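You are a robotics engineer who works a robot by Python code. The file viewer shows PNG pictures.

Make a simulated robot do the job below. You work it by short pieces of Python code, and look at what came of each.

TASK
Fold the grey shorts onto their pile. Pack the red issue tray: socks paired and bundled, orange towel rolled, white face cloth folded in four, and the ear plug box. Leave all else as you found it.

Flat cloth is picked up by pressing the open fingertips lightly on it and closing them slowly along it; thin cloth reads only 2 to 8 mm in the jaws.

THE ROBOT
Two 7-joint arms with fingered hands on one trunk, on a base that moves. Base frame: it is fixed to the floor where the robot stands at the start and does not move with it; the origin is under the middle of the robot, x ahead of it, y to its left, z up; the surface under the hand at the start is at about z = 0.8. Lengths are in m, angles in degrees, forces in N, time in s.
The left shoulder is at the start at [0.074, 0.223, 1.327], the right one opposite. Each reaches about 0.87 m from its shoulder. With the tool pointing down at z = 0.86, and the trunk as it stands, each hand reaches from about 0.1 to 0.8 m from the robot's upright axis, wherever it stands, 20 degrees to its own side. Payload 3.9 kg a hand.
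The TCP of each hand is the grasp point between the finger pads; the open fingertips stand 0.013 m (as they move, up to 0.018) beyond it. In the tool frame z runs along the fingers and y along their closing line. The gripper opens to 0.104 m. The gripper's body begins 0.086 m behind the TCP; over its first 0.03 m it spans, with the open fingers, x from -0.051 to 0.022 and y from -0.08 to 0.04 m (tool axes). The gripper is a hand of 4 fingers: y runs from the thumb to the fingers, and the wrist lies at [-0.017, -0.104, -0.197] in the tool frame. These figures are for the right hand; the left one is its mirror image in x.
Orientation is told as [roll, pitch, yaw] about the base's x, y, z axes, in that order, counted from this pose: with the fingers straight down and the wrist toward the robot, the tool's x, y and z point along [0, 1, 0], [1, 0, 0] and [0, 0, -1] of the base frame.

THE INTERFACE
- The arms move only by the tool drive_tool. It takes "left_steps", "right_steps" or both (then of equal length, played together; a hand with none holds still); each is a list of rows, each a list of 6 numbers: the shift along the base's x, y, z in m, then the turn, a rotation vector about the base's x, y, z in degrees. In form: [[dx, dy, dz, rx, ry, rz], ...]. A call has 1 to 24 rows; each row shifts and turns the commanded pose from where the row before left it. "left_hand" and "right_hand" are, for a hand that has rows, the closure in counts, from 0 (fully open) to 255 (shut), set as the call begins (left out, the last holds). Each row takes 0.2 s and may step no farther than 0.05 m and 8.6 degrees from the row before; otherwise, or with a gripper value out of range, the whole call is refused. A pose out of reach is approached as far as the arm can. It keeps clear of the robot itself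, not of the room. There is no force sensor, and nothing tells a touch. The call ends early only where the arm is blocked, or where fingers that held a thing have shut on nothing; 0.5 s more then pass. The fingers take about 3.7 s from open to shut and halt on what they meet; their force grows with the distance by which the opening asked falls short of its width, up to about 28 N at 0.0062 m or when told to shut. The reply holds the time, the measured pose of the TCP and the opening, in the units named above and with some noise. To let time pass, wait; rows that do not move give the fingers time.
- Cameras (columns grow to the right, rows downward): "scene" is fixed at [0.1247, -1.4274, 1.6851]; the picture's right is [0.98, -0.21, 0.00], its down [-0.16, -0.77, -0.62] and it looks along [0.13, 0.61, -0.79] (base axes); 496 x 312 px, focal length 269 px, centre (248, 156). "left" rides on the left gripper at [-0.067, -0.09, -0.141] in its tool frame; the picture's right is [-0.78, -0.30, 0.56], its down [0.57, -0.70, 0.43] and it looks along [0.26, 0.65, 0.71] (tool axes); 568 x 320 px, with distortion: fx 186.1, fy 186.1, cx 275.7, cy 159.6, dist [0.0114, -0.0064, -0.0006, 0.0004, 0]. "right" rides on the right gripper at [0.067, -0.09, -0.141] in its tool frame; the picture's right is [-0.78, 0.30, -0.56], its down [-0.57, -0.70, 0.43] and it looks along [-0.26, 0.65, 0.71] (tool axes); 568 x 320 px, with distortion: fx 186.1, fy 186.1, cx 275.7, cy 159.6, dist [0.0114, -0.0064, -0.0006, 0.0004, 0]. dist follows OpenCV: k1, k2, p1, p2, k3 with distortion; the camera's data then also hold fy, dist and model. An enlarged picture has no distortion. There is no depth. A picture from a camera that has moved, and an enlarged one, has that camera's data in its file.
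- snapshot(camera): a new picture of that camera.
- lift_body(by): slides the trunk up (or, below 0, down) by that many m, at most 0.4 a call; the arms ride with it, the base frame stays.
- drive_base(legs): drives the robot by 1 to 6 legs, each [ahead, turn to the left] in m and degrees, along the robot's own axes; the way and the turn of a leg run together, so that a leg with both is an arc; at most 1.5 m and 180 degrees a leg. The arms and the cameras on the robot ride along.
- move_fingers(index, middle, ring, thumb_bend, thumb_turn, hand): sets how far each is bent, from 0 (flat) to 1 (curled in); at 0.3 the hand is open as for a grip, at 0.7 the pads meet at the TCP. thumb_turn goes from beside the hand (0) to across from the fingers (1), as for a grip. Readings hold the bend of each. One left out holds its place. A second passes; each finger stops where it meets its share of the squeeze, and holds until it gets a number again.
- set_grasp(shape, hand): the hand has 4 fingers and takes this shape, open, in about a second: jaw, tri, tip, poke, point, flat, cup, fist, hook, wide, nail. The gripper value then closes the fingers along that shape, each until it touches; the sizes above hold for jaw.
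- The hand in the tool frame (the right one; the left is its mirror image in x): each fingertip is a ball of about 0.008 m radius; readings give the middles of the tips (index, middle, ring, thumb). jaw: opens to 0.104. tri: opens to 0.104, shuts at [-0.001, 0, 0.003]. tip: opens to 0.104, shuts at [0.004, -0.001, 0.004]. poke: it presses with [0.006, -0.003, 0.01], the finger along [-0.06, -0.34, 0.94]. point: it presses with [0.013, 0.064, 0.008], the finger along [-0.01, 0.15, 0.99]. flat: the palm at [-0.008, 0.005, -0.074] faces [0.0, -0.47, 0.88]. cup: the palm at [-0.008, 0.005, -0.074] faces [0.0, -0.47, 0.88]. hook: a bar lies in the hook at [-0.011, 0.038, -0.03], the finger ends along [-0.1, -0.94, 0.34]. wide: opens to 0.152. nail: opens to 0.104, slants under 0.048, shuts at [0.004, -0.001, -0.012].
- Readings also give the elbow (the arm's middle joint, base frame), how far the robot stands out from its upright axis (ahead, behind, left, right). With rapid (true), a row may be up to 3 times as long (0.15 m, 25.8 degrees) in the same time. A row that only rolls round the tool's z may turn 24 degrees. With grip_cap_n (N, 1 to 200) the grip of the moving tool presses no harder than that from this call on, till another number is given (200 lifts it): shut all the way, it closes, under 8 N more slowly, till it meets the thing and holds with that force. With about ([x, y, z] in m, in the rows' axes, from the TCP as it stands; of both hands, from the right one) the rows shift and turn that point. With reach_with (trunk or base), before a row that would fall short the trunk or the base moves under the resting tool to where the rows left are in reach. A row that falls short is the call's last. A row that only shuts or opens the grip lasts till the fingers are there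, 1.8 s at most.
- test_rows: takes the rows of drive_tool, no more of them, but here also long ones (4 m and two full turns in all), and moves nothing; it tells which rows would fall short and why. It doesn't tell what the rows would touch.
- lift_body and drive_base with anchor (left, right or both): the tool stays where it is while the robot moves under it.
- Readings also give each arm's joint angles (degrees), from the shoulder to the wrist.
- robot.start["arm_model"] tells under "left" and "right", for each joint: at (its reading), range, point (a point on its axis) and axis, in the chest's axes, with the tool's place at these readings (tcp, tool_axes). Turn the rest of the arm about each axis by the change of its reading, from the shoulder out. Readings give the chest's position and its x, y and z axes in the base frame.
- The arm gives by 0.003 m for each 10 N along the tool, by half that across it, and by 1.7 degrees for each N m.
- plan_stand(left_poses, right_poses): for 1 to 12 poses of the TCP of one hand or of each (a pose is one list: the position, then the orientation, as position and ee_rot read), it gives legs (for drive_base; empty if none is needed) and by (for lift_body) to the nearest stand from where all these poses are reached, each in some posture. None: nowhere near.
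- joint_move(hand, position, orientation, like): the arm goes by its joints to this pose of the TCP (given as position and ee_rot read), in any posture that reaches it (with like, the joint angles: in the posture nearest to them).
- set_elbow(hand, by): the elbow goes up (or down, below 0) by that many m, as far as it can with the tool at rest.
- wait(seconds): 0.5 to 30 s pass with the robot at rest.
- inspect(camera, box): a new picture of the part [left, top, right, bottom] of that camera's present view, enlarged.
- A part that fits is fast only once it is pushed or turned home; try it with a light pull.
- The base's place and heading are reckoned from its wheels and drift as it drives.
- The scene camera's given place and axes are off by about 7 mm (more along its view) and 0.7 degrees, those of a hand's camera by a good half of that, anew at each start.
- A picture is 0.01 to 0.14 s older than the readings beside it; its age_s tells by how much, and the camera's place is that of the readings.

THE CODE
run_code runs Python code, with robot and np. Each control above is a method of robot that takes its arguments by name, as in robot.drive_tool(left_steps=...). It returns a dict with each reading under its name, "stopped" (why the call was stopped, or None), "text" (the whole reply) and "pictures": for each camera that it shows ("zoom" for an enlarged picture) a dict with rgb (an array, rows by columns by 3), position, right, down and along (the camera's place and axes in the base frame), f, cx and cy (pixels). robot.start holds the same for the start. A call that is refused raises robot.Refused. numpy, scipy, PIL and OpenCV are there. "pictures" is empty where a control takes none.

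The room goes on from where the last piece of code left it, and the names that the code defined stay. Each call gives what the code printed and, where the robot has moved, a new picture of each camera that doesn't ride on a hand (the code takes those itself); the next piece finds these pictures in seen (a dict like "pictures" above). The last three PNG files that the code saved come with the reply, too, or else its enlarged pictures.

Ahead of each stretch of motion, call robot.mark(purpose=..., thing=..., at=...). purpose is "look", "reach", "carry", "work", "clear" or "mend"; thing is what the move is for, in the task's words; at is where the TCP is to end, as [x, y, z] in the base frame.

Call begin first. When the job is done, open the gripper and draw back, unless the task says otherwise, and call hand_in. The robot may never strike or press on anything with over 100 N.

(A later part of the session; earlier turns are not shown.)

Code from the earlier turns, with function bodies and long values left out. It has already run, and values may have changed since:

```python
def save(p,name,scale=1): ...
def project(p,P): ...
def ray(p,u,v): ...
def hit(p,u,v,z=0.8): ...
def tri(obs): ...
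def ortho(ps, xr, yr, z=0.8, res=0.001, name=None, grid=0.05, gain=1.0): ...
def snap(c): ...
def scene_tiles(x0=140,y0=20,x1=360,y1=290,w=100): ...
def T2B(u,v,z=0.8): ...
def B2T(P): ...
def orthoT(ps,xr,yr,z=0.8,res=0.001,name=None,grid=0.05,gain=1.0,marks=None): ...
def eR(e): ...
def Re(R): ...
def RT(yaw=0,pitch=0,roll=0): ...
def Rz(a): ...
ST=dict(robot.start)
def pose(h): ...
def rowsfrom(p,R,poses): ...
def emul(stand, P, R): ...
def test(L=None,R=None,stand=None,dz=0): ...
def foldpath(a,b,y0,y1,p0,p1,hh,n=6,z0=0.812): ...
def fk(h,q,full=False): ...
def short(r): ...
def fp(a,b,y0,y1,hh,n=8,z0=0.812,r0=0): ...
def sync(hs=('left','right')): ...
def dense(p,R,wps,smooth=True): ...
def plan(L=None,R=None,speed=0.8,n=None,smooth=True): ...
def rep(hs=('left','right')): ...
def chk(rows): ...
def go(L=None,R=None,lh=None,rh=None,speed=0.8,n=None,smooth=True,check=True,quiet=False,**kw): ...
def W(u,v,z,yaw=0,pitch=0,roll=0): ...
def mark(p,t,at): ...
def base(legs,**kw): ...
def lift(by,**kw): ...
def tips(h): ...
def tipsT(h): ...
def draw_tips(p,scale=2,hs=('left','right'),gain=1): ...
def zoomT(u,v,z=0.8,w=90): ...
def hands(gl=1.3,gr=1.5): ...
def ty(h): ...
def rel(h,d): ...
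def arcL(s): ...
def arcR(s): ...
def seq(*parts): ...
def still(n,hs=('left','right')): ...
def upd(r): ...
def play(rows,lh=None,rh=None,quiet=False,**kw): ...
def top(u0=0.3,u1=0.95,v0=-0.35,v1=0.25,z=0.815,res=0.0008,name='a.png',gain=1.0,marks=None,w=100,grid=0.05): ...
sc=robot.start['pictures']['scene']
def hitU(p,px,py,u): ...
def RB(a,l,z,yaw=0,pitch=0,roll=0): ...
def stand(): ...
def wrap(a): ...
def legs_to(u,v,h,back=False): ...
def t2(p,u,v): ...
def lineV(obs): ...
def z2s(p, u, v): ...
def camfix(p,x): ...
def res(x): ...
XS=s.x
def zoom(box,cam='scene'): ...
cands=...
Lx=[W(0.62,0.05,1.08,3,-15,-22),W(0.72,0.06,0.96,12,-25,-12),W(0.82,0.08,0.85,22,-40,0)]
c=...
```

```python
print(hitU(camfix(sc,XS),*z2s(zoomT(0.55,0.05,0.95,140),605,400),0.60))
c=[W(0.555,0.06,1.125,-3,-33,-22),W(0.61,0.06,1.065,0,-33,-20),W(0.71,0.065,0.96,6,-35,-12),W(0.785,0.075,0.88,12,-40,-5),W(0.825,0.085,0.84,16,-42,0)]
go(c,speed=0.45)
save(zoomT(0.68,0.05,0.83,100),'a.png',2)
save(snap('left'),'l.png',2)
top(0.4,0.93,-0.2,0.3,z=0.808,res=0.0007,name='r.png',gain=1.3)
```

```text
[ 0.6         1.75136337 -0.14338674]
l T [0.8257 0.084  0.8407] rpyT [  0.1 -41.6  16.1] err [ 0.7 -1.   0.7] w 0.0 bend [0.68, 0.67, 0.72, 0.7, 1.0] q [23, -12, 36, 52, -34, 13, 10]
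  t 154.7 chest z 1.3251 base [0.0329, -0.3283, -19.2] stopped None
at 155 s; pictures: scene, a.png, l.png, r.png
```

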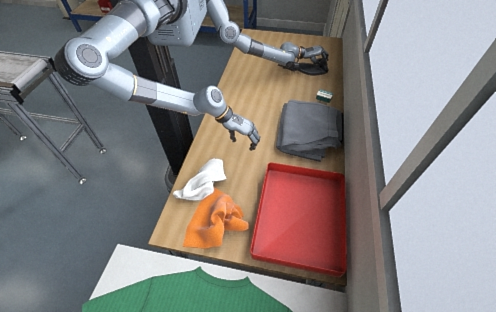

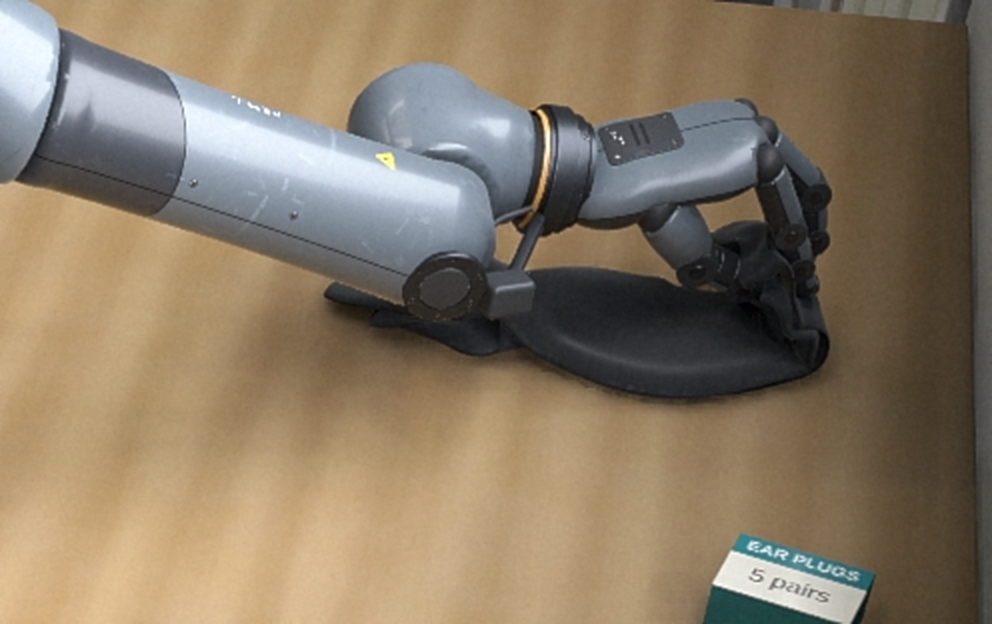

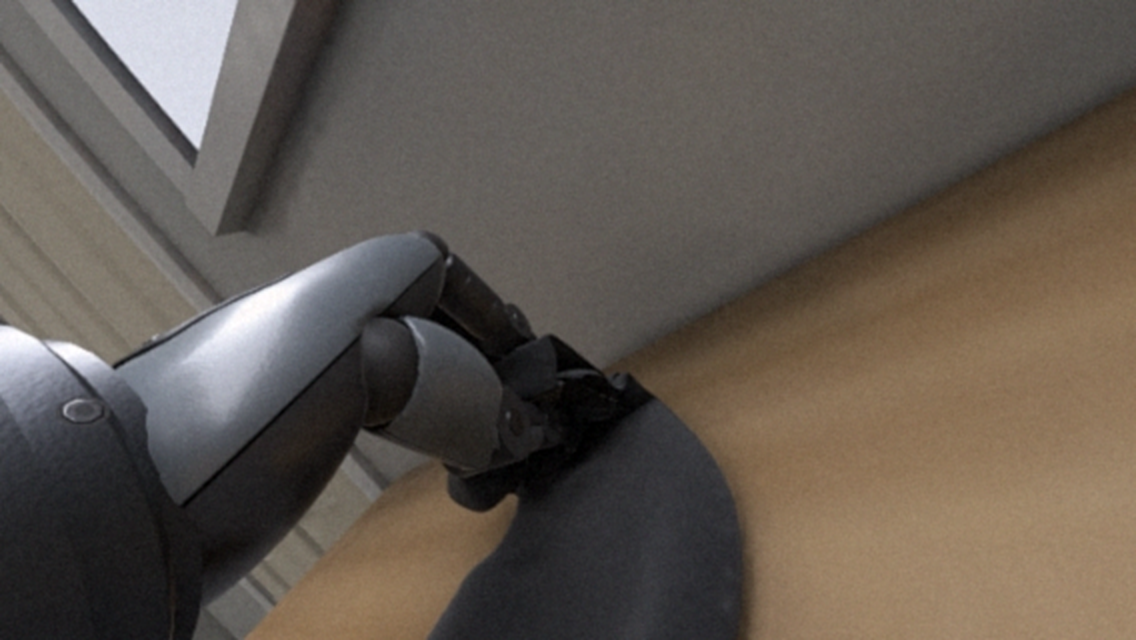

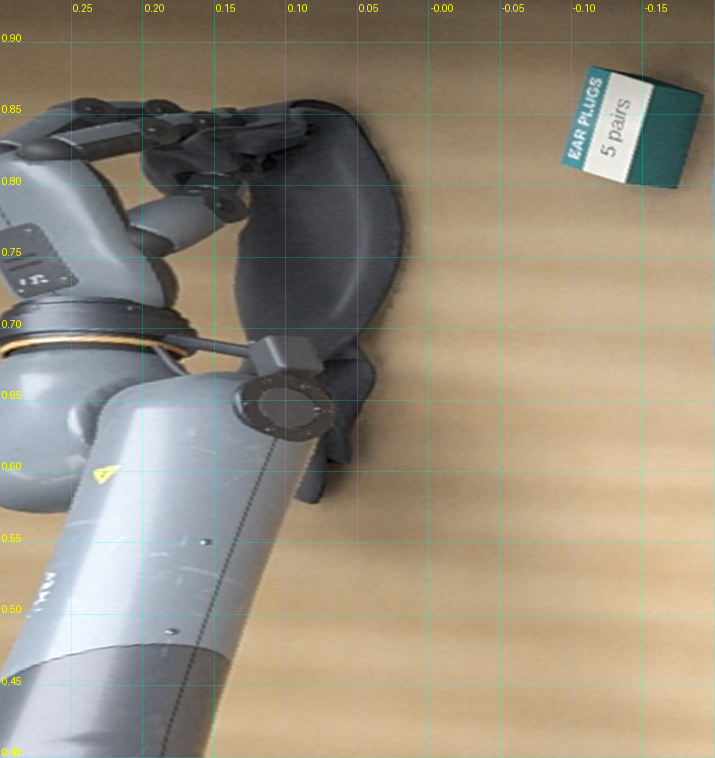

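```python
mark('work','socks',W(0.72,0.07,0.89))
go([W(0.812,0.08,0.834,14,-42,0)],n=2,quiet=True)
go([W(0.805,0.078,0.842,14,-42,0)],n=7,lh=140,quiet=True)
go([W(0.76,0.07,0.858,12,-38,0),W(0.72,0.065,0.90,8,-20,0)],speed=0.4)
r=upd(robot.set_grasp(shape='flat',hand='left'));print(ST['left_fingertips'],ST['left_bend'])
save(draw:=zoomT(0.72,0.06,0.85,84),'a.png',2)
save(snap('left'),'l.png',2)
top(0.4,0.93,-0.2,0.3,z=0.815,res=0.0007,name='r.png',gain=1.3)
```

```text
l T [0.7215 0.0651 0.9002] rpyT [ -0.1 -19.8   8.1] err [1.5 0.1 0.2] w 0.0477 bend [0.52, 0.52, 0.51, 0.51, 1.0] q [-4, 19, -10, 99, -3, -37, 25]
  t 160.7 chest z 1.3255 base [0.0329, -0.3283, -19.2] stopped None
[[-0.0158, 0.0943, -0.0227], [0.0102, 0.1033, -0.0169], [0.0385, 0.0898, -0.017], [-0.048, 0.0507, -0.0439]] [0.02, 0.02, 0.05, 0.35, 0.07]
at 162 s; pictures: scene, a.png, l.png, r.png
```

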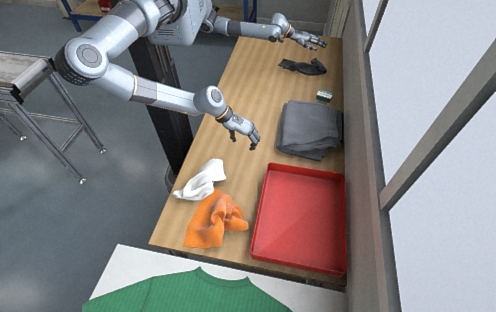

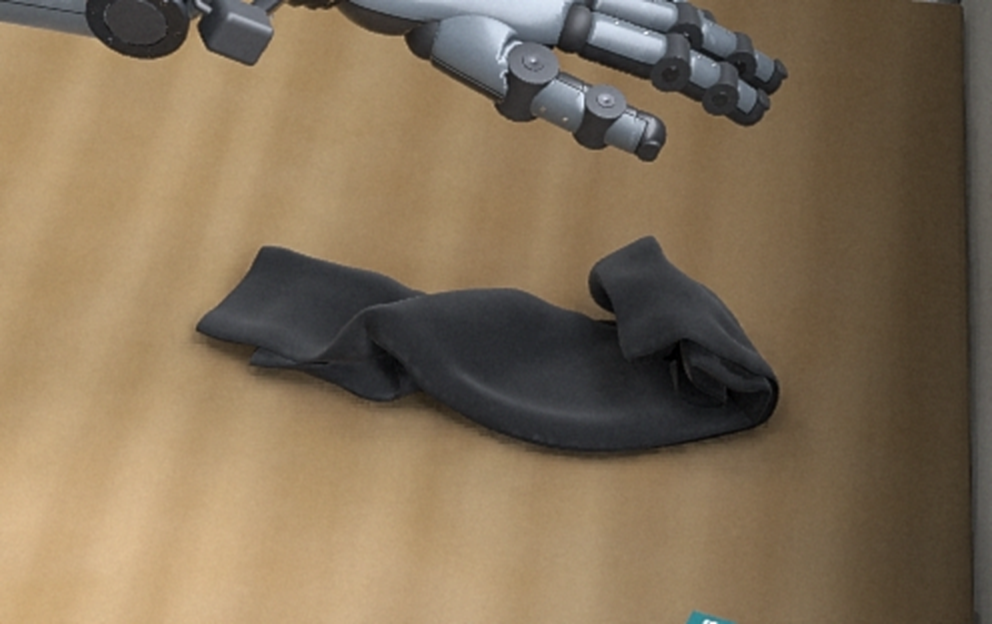

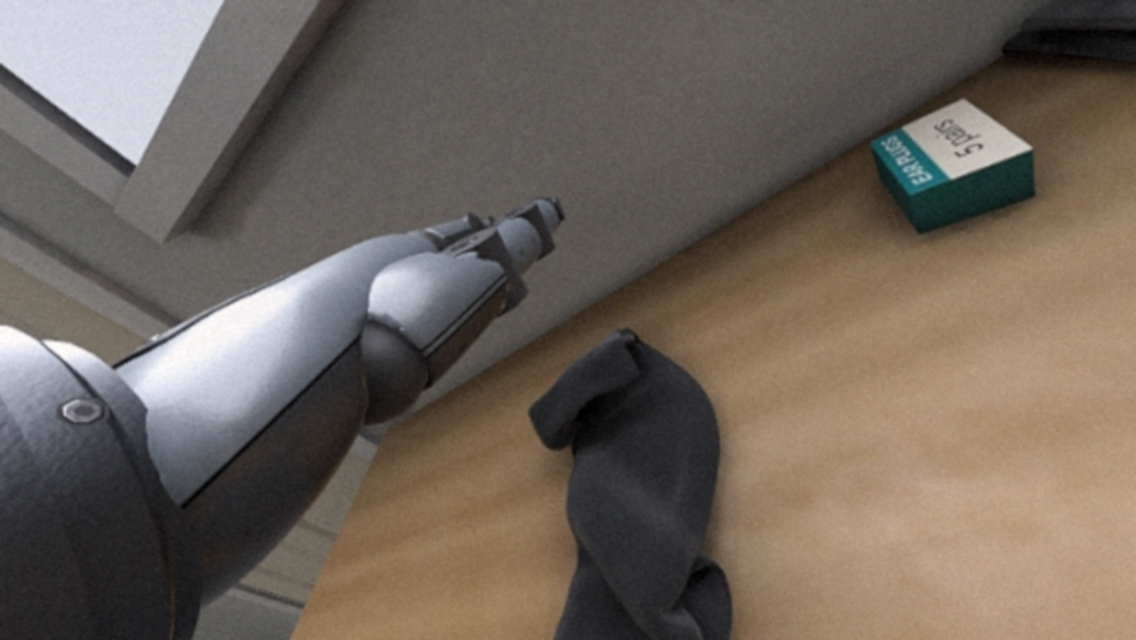

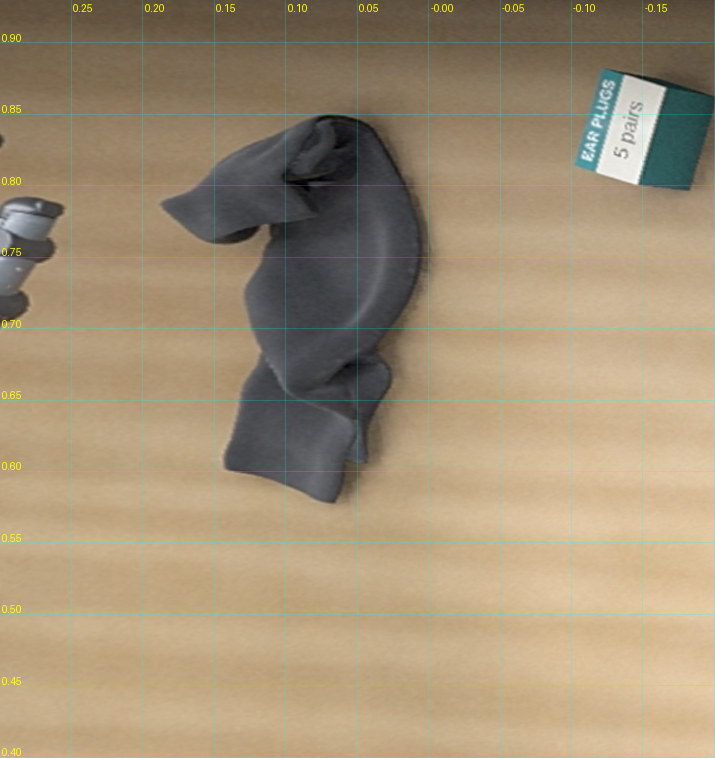

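```python
def FP(h,u,v,zb,yaw,pitch=-25,roll=0):
    R=RT(yaw,pitch,roll); t=np.array([0.0102 if h=='left' else -0.0102,0.1033,-0.0169])
    return (T2B(u,v,zb+0.008)-R@t,R)
a=[FP('left',0.89,0.13,0.87,20),FP('left',0.89,0.13,0.811,20)]
b=[FP('left',0.80,0.095,0.815,18)]
c=[FP('left',0.72,0.075,0.825,10)]
print(chk(plan(a+b+c)))
go(a,speed=0.45)
save(zoomT(0.76,0.06,0.83,84),'l.png',2)
go(b,speed=0.3)
save(zoomT(0.76,0.06,0.83,84),'a.png',2)
save(snap('left'),'r.png',2)
```

```text
l T [0.8134 0.0909 0.7609] rpyT [  0.2 -24.7  20.1] err [1.1 0.1 0.9] w 0.096 bend [0.0, 0.0, 0.0, 0.7, 0.0] q [24, 17, -9, 30, -108, -11, 139]
  t 164.1 chest z 1.3254 base [0.0329, -0.3283, -19.2] stopped None
l T [0.7223 0.0586 0.7646] rpyT [  0.1 -24.8  17.8] err [1.4 0.  0.6] w 0.096 bend [0.0, 0.0, 0.0, 0.7, 0.0] q [1, 12, -8, 60, -82, -13, 103]
  t 166.1 chest z 1.3264 base [0.0329, -0.3283, -19.2] stopped None
at 167 s; pictures: scene, l.png, a.png, r.png
```

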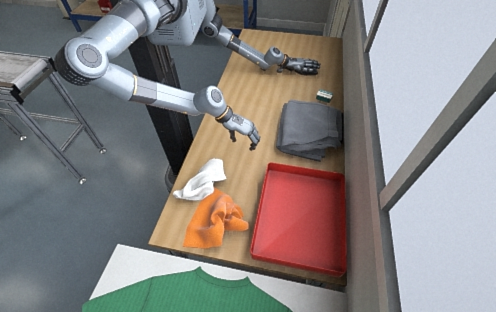

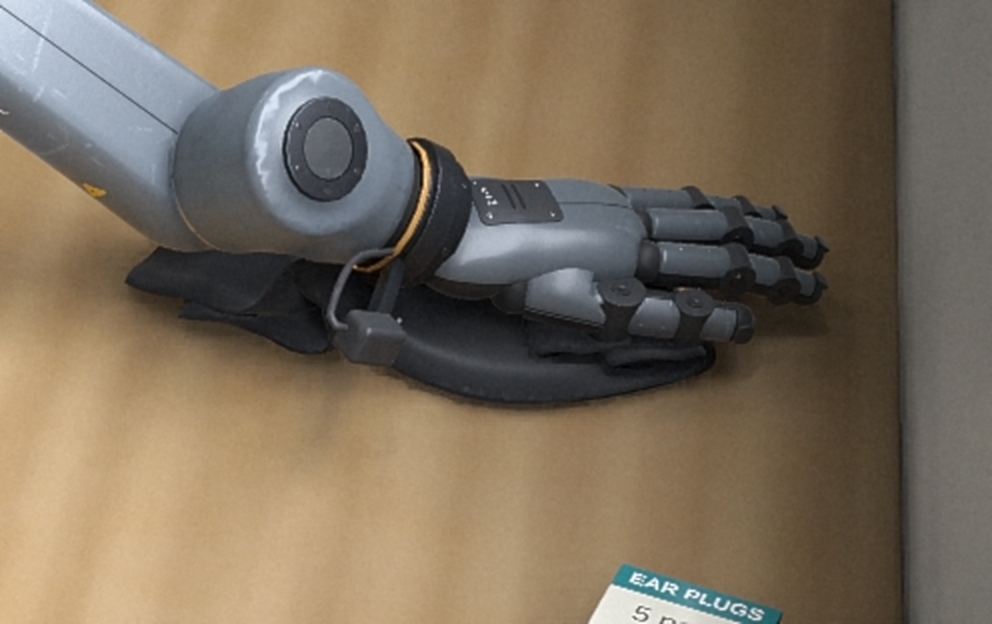

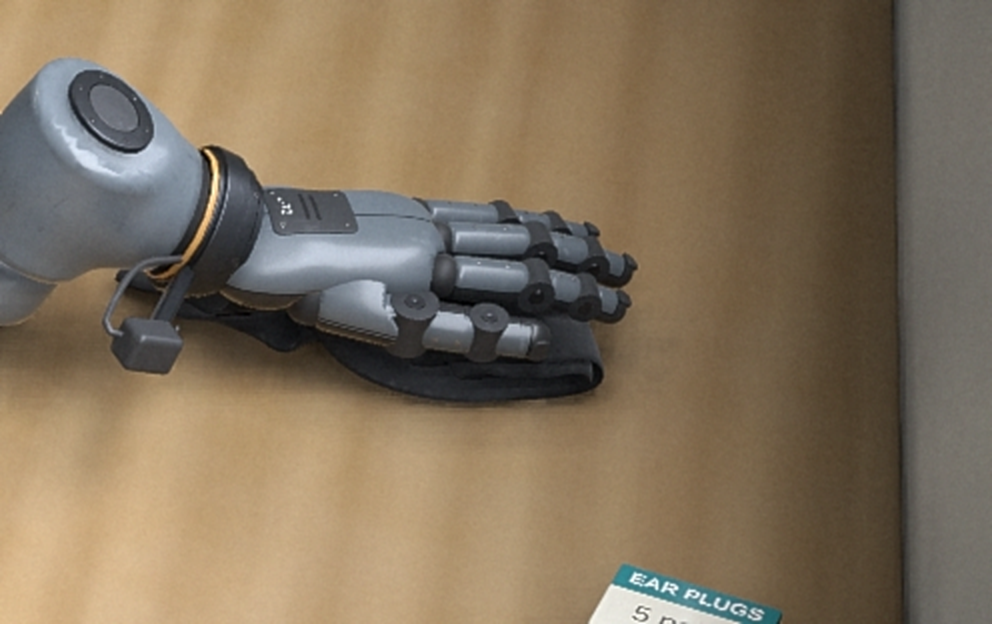

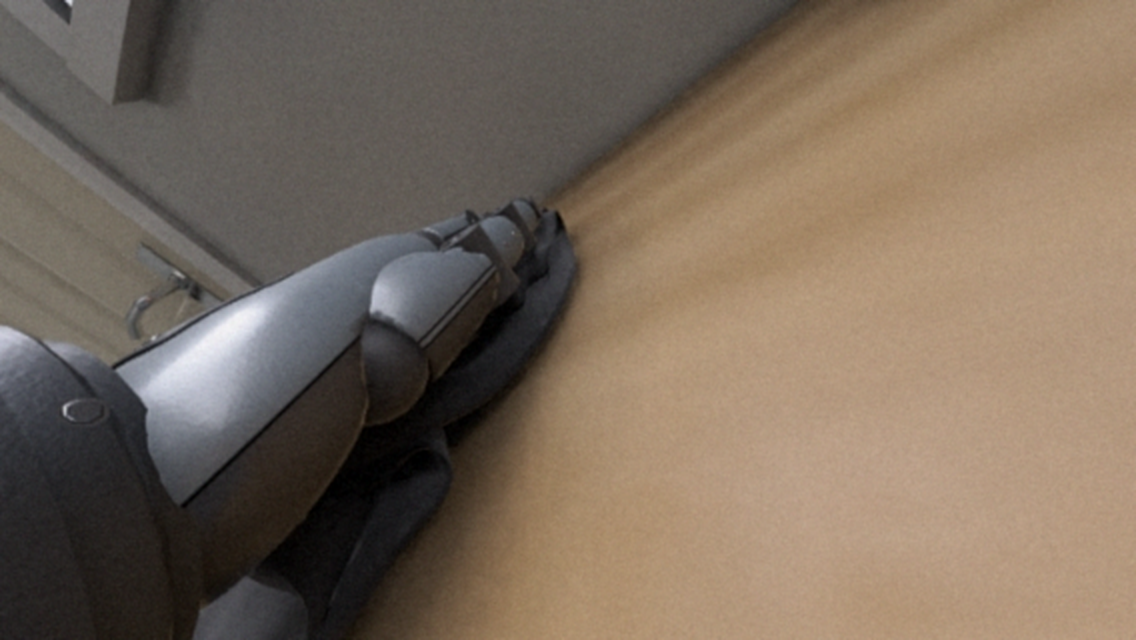

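```python
go([FP('left',0.76,0.085,0.821,14),FP('left',0.765,0.087,0.86,12),FP('left',0.82,0.10,0.885,10)],speed=0.35)
save(zoomT(0.70,0.06,0.83,84),'a.png',2)
save(snap('left'),'l.png',2)
top(0.4,0.93,-0.2,0.3,z=0.815,res=0.0007,name='r.png',gain=1.3)
print(ST['left_fingertips'])
```

```text
l T [0.7376 0.0747 0.8348] rpyT [  0.2 -24.8   9.7] err [ 1.  -0.2  0.8] w 0.096 bend [0.0, 0.0, 0.0, 0.7, 0.0] q [1, 31, -24, 77, -38, -19, 77]
  t 170.9 chest z 1.3263 base [0.0329, -0.3283, -19.2] stopped None
[[-0.0174, 0.0945, -0.0239], [0.0106, 0.1057, -0.0193], [0.0392, 0.0959, -0.0229], [-0.0408, 0.0557, -0.0468]]
at 171 s; pictures: scene, a.png, l.png, r.png
```

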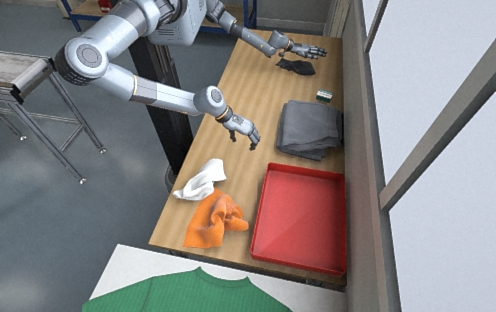

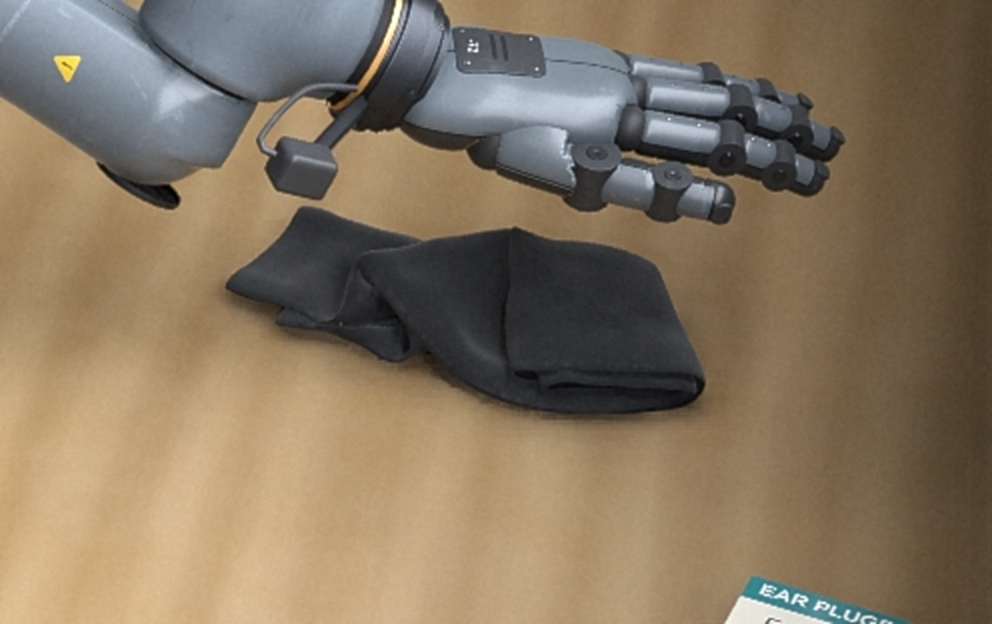

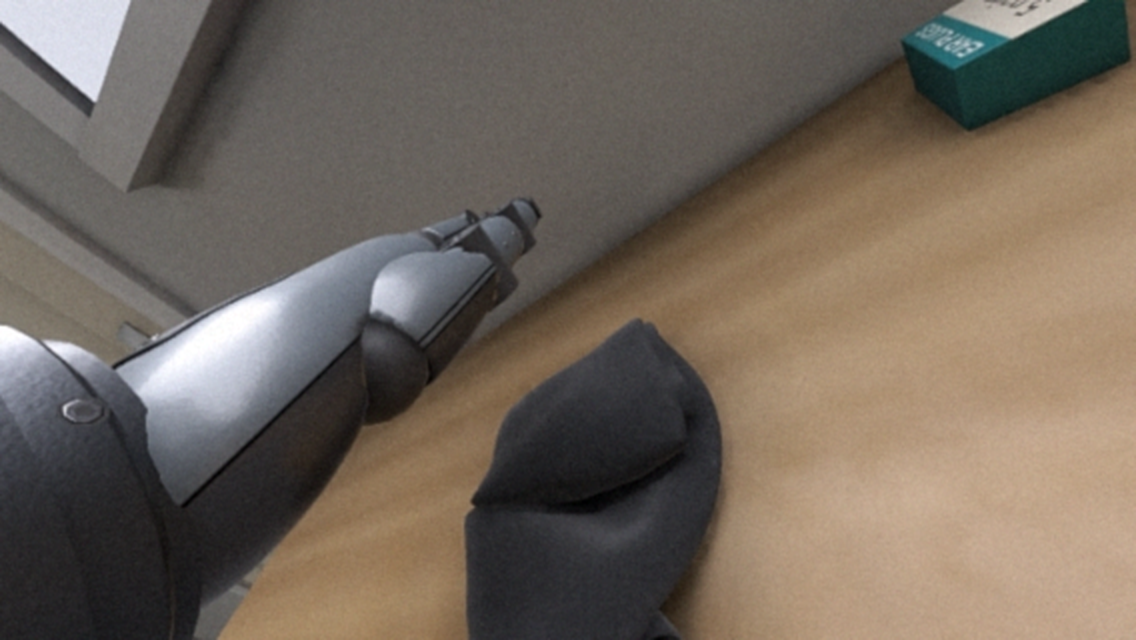

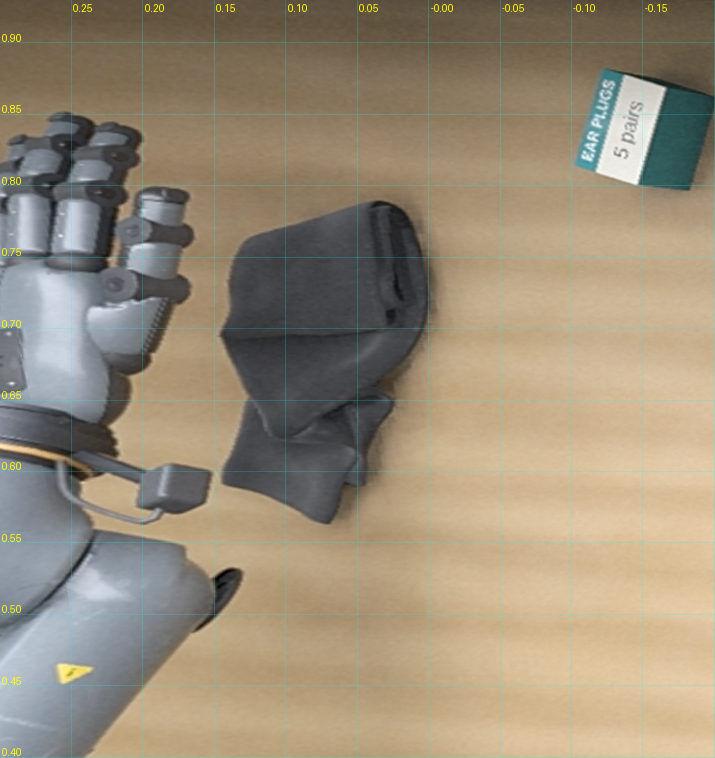

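```python
go([FP('left',0.83,0.085,0.85,6),FP('left',0.83,0.082,0.812,5)],speed=0.4,quiet=True)
go([FP('left',0.75,0.078,0.816,3),FP('left',0.68,0.078,0.824,0),FP('left',0.645,0.078,0.829,0)],speed=0.35)
save(zoomT(0.65,0.06,0.83,84),'l.png',2)
go([FP('left',0.65,0.078,0.868,0),FP('left',0.72,0.08,0.895,0)],speed=0.4)
save(zoomT(0.65,0.06,0.83,84),'a.png',2)
top(0.4,0.93,-0.2,0.3,z=0.815,res=0.0007,name='r.png',gain=1.3)
```

```text
l T [0.5595 0.0678 0.7778] rpyT [  0.1 -24.8   0.2] err [ 1.   0.  -0.2] w 0.0 bend [0.0, 0.0, 0.0, 0.7, 0.0] q [-28, 13, -1, 85, -61, 12, 70]
  t 175.1 chest z 1.3259 base [0.0329, -0.3283, -19.2] stopped None
l T [0.635  0.069  0.8429] rpyT [  0.1 -25.    0.2] err [ 1.5 -0.8 -1.1] w 0.0 bend [0.0, 0.0, 0.0, 0.7, 0.0] q [-16, 42, -22, 91, -55, -9, 95]
  t 177.6 chest z 1.326 base [0.0329, -0.3283, -19.2] stopped None
at 178 s; pictures: scene, l.png, a.png, r.png
```

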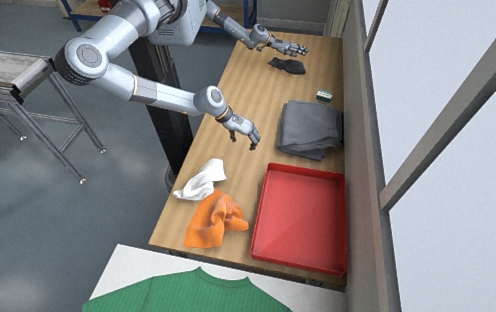

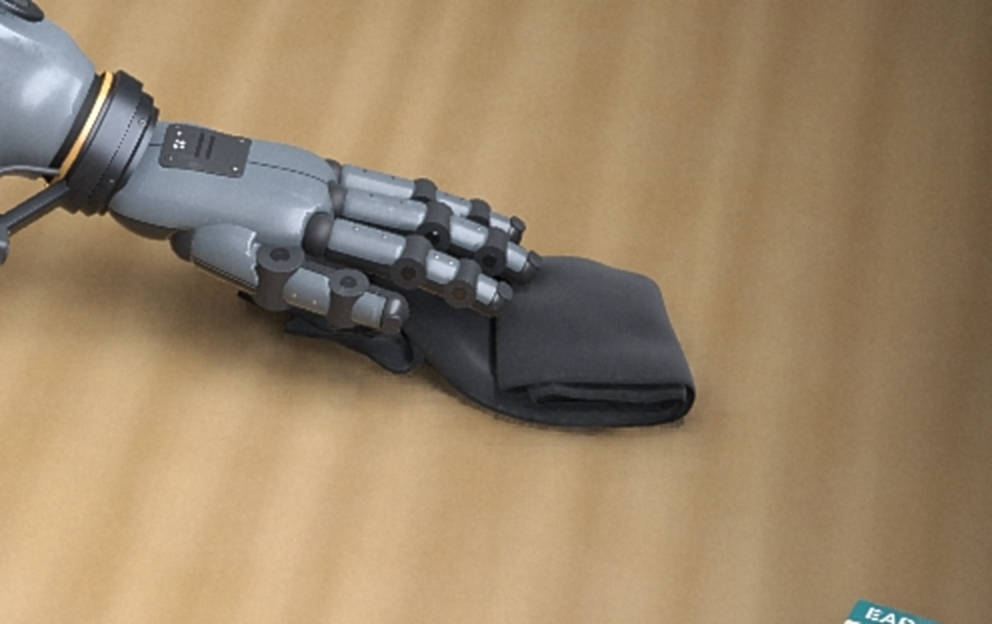

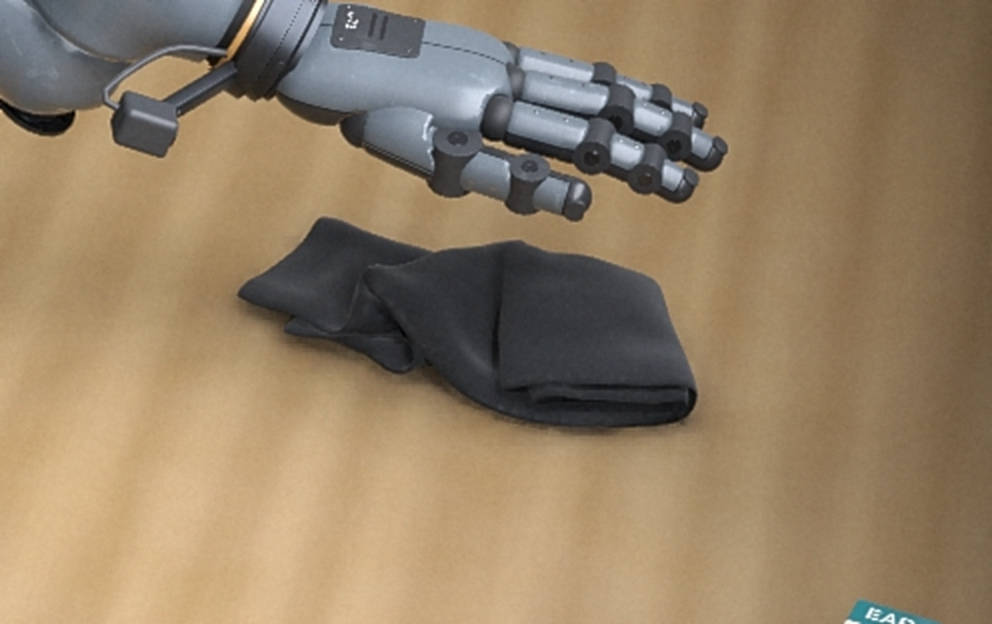

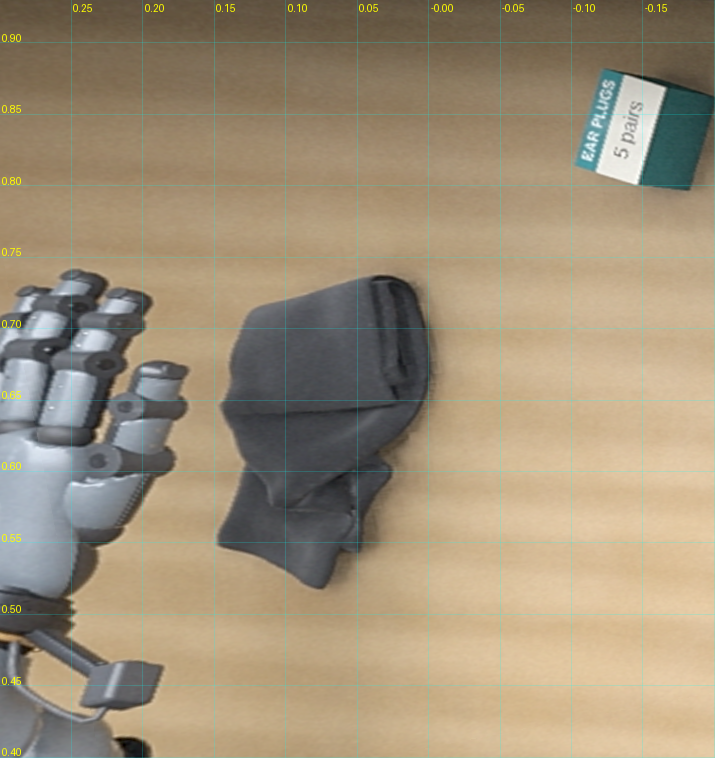

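```python
mark('mend','socks',W(0.706,0.062,0.818))
go([W(0.70,0.062,0.885,8,5)],speed=0.7,quiet=True)
r=upd(robot.set_grasp(shape='jaw',hand='left'))
go([W(0.707,0.063,0.86,8,8),W(0.707,0.063,0.86,8,8)][:1],lh=125,n=9,quiet=True)
print(tipsT('left').round(3))
L7=snap('left')
orthoT(L7,(0.5,0.85),(-0.1,0.25),z=0.815,res=0.0006,name='l.png',marks=list(tipsT('left')),gain=1.6)
```

```text
[[0.744 0.057 0.851]
 [0.741 0.078 0.851]
 [0.738 0.1   0.855]
 [0.675 0.058 0.862]]
at 183 s; pictures: scene, l.png
```

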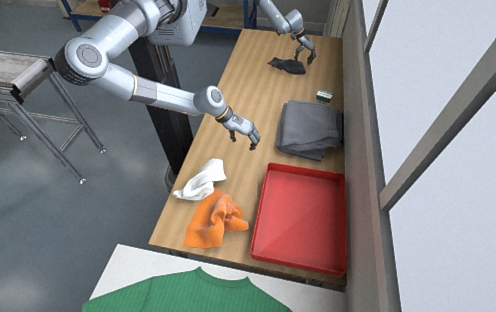

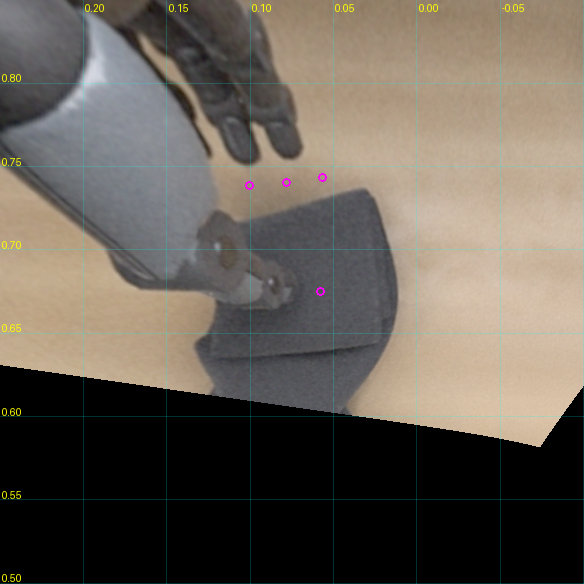

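```python
mark('work','socks',W(0.585,0.065,0.84))
go([W(0.705,0.06,0.8195,10,8)],speed=0.4)
go([W(0.686,0.057,0.8195,10,6)],lh=255,n=9,check=False)
save(zoomT(0.65,0.06,0.83,84),'l.png',2)
go([W(0.675,0.058,0.85,8,-5),W(0.645,0.06,0.868,5,-20),W(0.61,0.063,0.862,2,-35)],speed=0.4)
save(zoomT(0.62,0.06,0.83,84),'a.png',2)
save(snap('left'),'r.png',2)
```

```text
l T [0.7068 0.0598 0.8212] rpyT [-0.2  8.4  9.7] err [ 1.8 -0.2  1.7] w 0.0529 bend [0.5, 0.5, 0.5, 0.49, 1.0] q [33, 58, -69, 88, 32, -41, 65]
  t 184.0 chest z 1.3262 base [0.0329, -0.3283, -19.2] stopped None
l T [0.6898 0.056  0.8237] rpyT [0.1 6.1 9.9] err [ 3.8 -1.   4.2] w 0.0019 bend [0.69, 0.7, 0.71, 0.63, 1.0] q [28, 61, -67, 92, 25, -41, 70]
  t 186.3 chest z 1.3261 base [0.0329, -0.3283, -19.2] stopped None
l T [0.6117 0.0608 0.8614] rpyT [  0.2 -35.    1.9] err [ 1.7 -2.2 -0.6] w 0.0 bend [0.68, 0.7, 0.71, 0.66, 1.0] q [-18, 54, -28, 93, -96, -22, 146]
  t 190.8 chest z 1.3264 base [0.0329, -0.3283, -19.2] stopped None
at 191 s; pictures: scene, l.png, a.png, r.png
```

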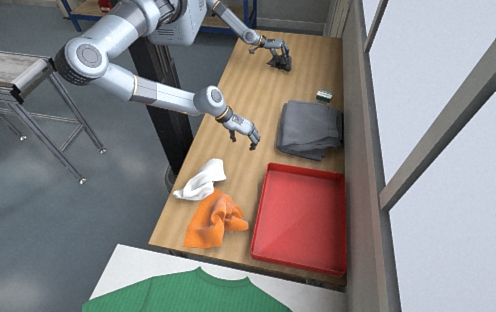

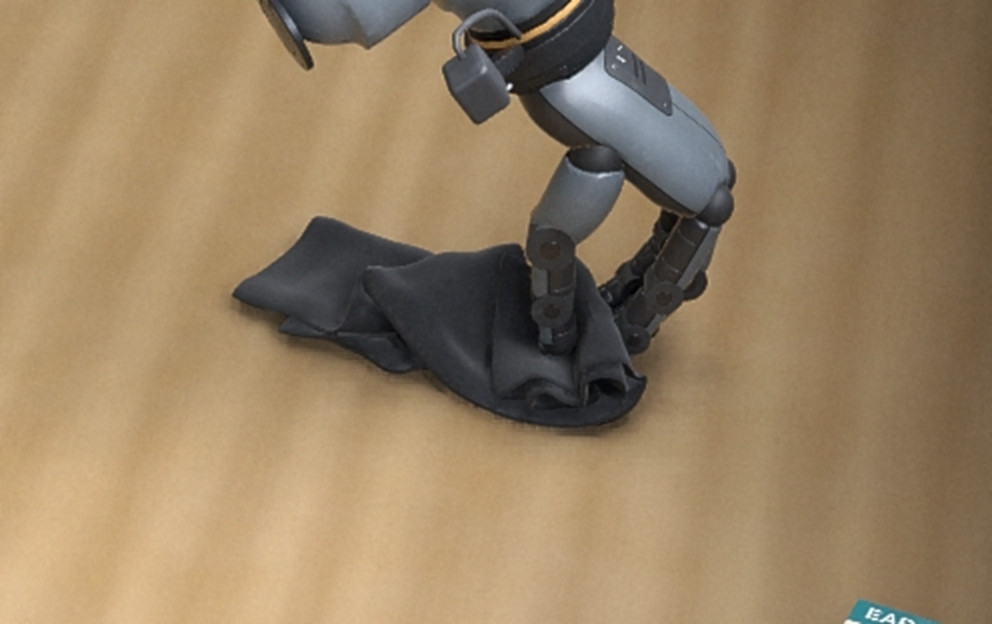

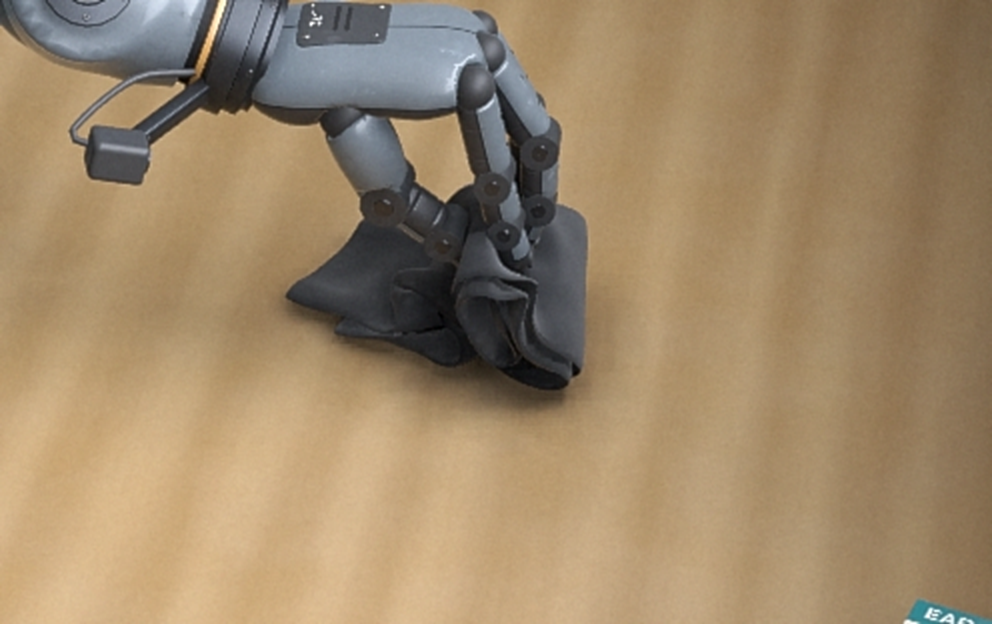

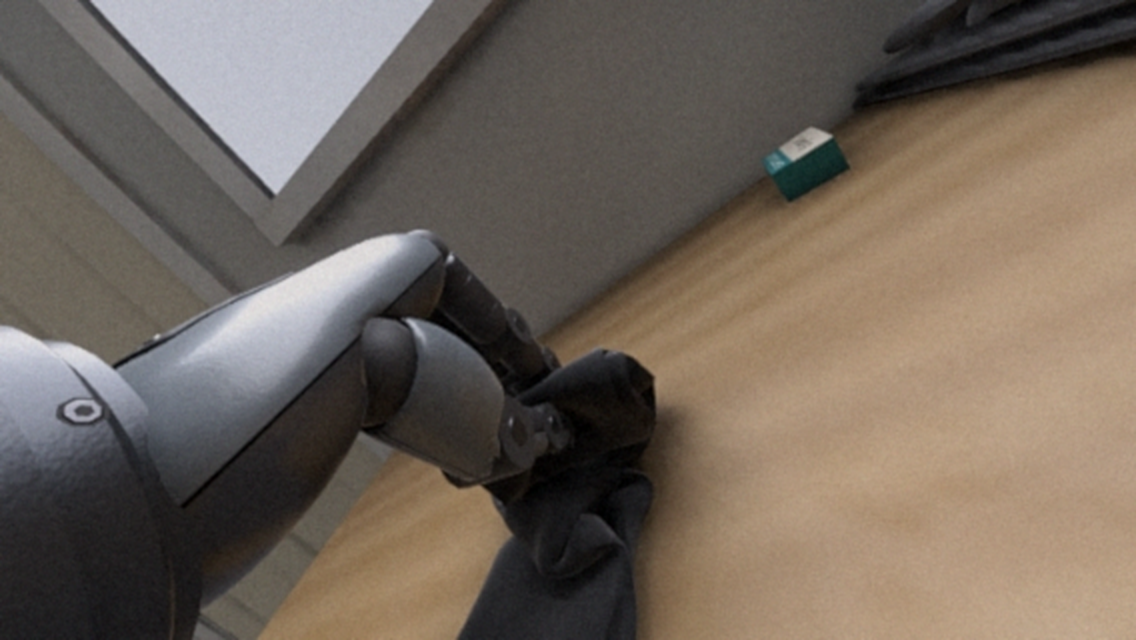

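```python
go([W(0.578,0.065,0.848,-2,-40)],speed=0.3)
go([W(0.57,0.065,0.853,-2,-40)],n=7,lh=130,quiet=True)
go([W(0.54,0.066,0.868,-2,-33),W(0.55,0.066,0.90,-2,-8)],speed=0.4,lh=0)
save(zoomT(0.58,0.06,0.83,84),'a.png',2)
L8=snap('left');save(L8,'l.png',2)
top(0.4,0.8,-0.15,0.3,z=0.82,res=0.0006,name='r.png',gain=1.3)
```

```text
l T [0.58   0.0634 0.8476] rpyT [  0.2 -39.9  -2.2] err [ 2.  -1.6 -0.4] w 0.0 bend [0.69, 0.7, 0.71, 0.66, 1.0] q [-16, 60, -35, 90, -110, -33, 164]
  t 191.8 chest z 1.3264 base [0.0329, -0.3283, -19.2] stopped None
l T [0.5522 0.0648 0.8998] rpyT [-0.  -7.8 -2.1] err [ 2.2 -1.2 -0.2] w 0.0966 bend [0.31, 0.3, 0.3, 0.34, 0.98] q [-10, 87, -46, 120, -22, -26, 100]
  t 196.4 chest z 1.3256 base [0.0329, -0.3283, -19.2] stopped None
at 198 s; pictures: scene, a.png, l.png, r.png
```

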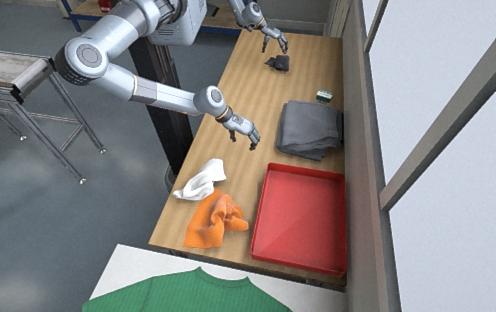

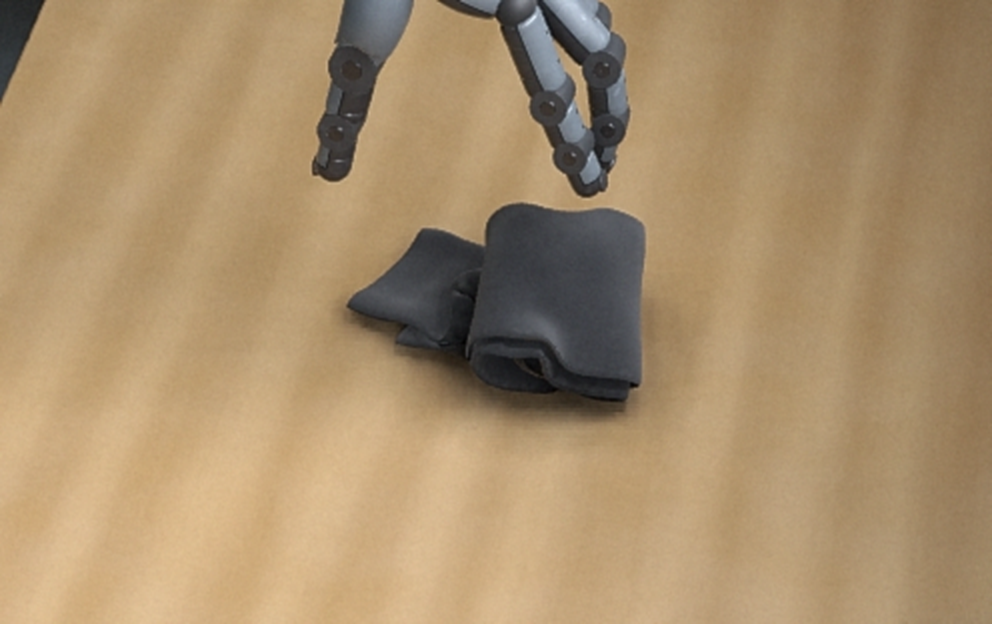

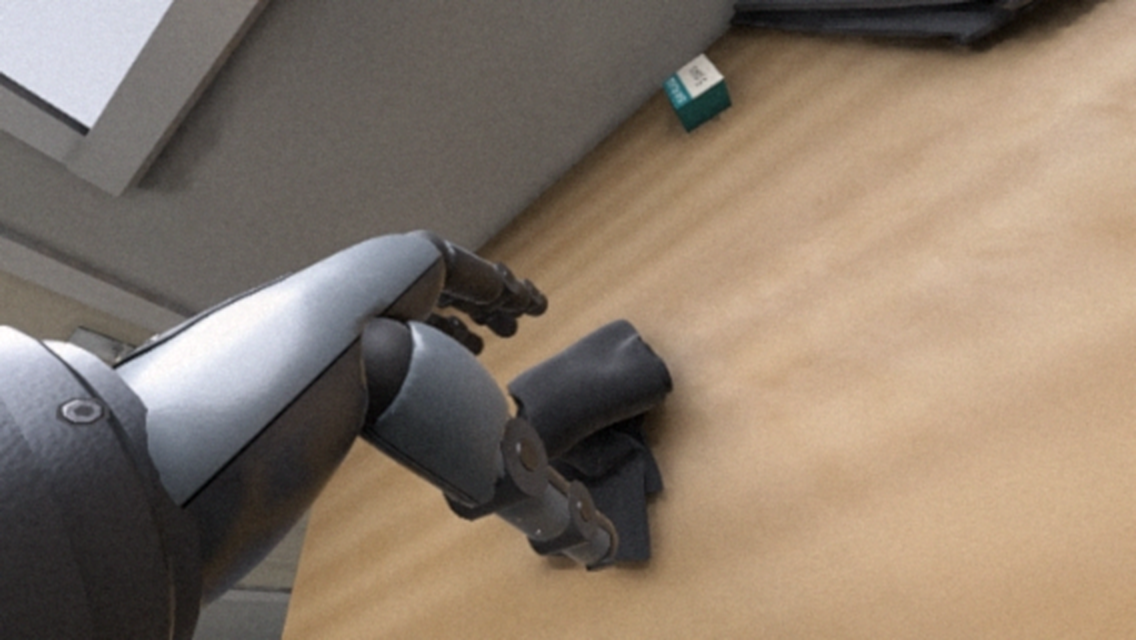

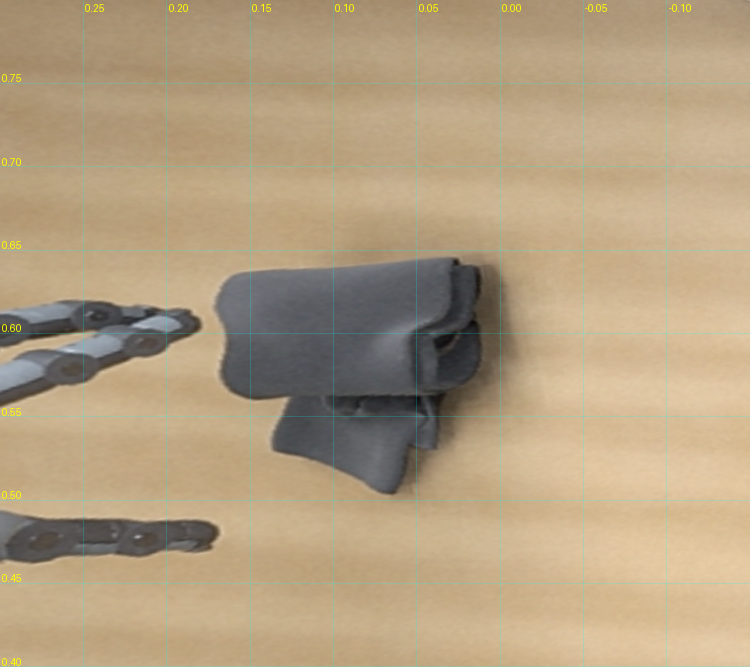

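```python
orthoT(L8,(0.45,0.75),(-0.08,0.25),z=0.825,res=0.0006,name='l.png',gain=1.6)
mark('work','socks',W(0.52,0.062,0.85))
go([W(0.60,0.06,0.885,3,10),W(0.622,0.058,0.86,3,14)],lh=105,n=8,quiet=True)
go([W(0.62,0.058,0.8225,3,14)],speed=0.4)
print(tipsT('left').round(3))
save(zoomT(0.58,0.06,0.83,84),'a.png',2)
save(snap('left'),'r.png',2)
```

```text
l T [0.6231 0.057  0.824 ] rpyT [ 0.1 13.8  3. ] err [ 3.1 -1.   1.5] w 0.059 bend [0.47, 0.47, 0.46, 0.48, 0.99] q [27, 69, -70, 102, 34, -41, 62]
  t 201.2 chest z 1.3259 base [0.0329, -0.3283, -19.2] stopped None
[[0.659 0.049 0.812]
 [0.659 0.07  0.811]
 [0.66  0.092 0.815]
 [0.583 0.055 0.831]]
at 201 s; pictures: scene, l.png, a.png, r.png
```

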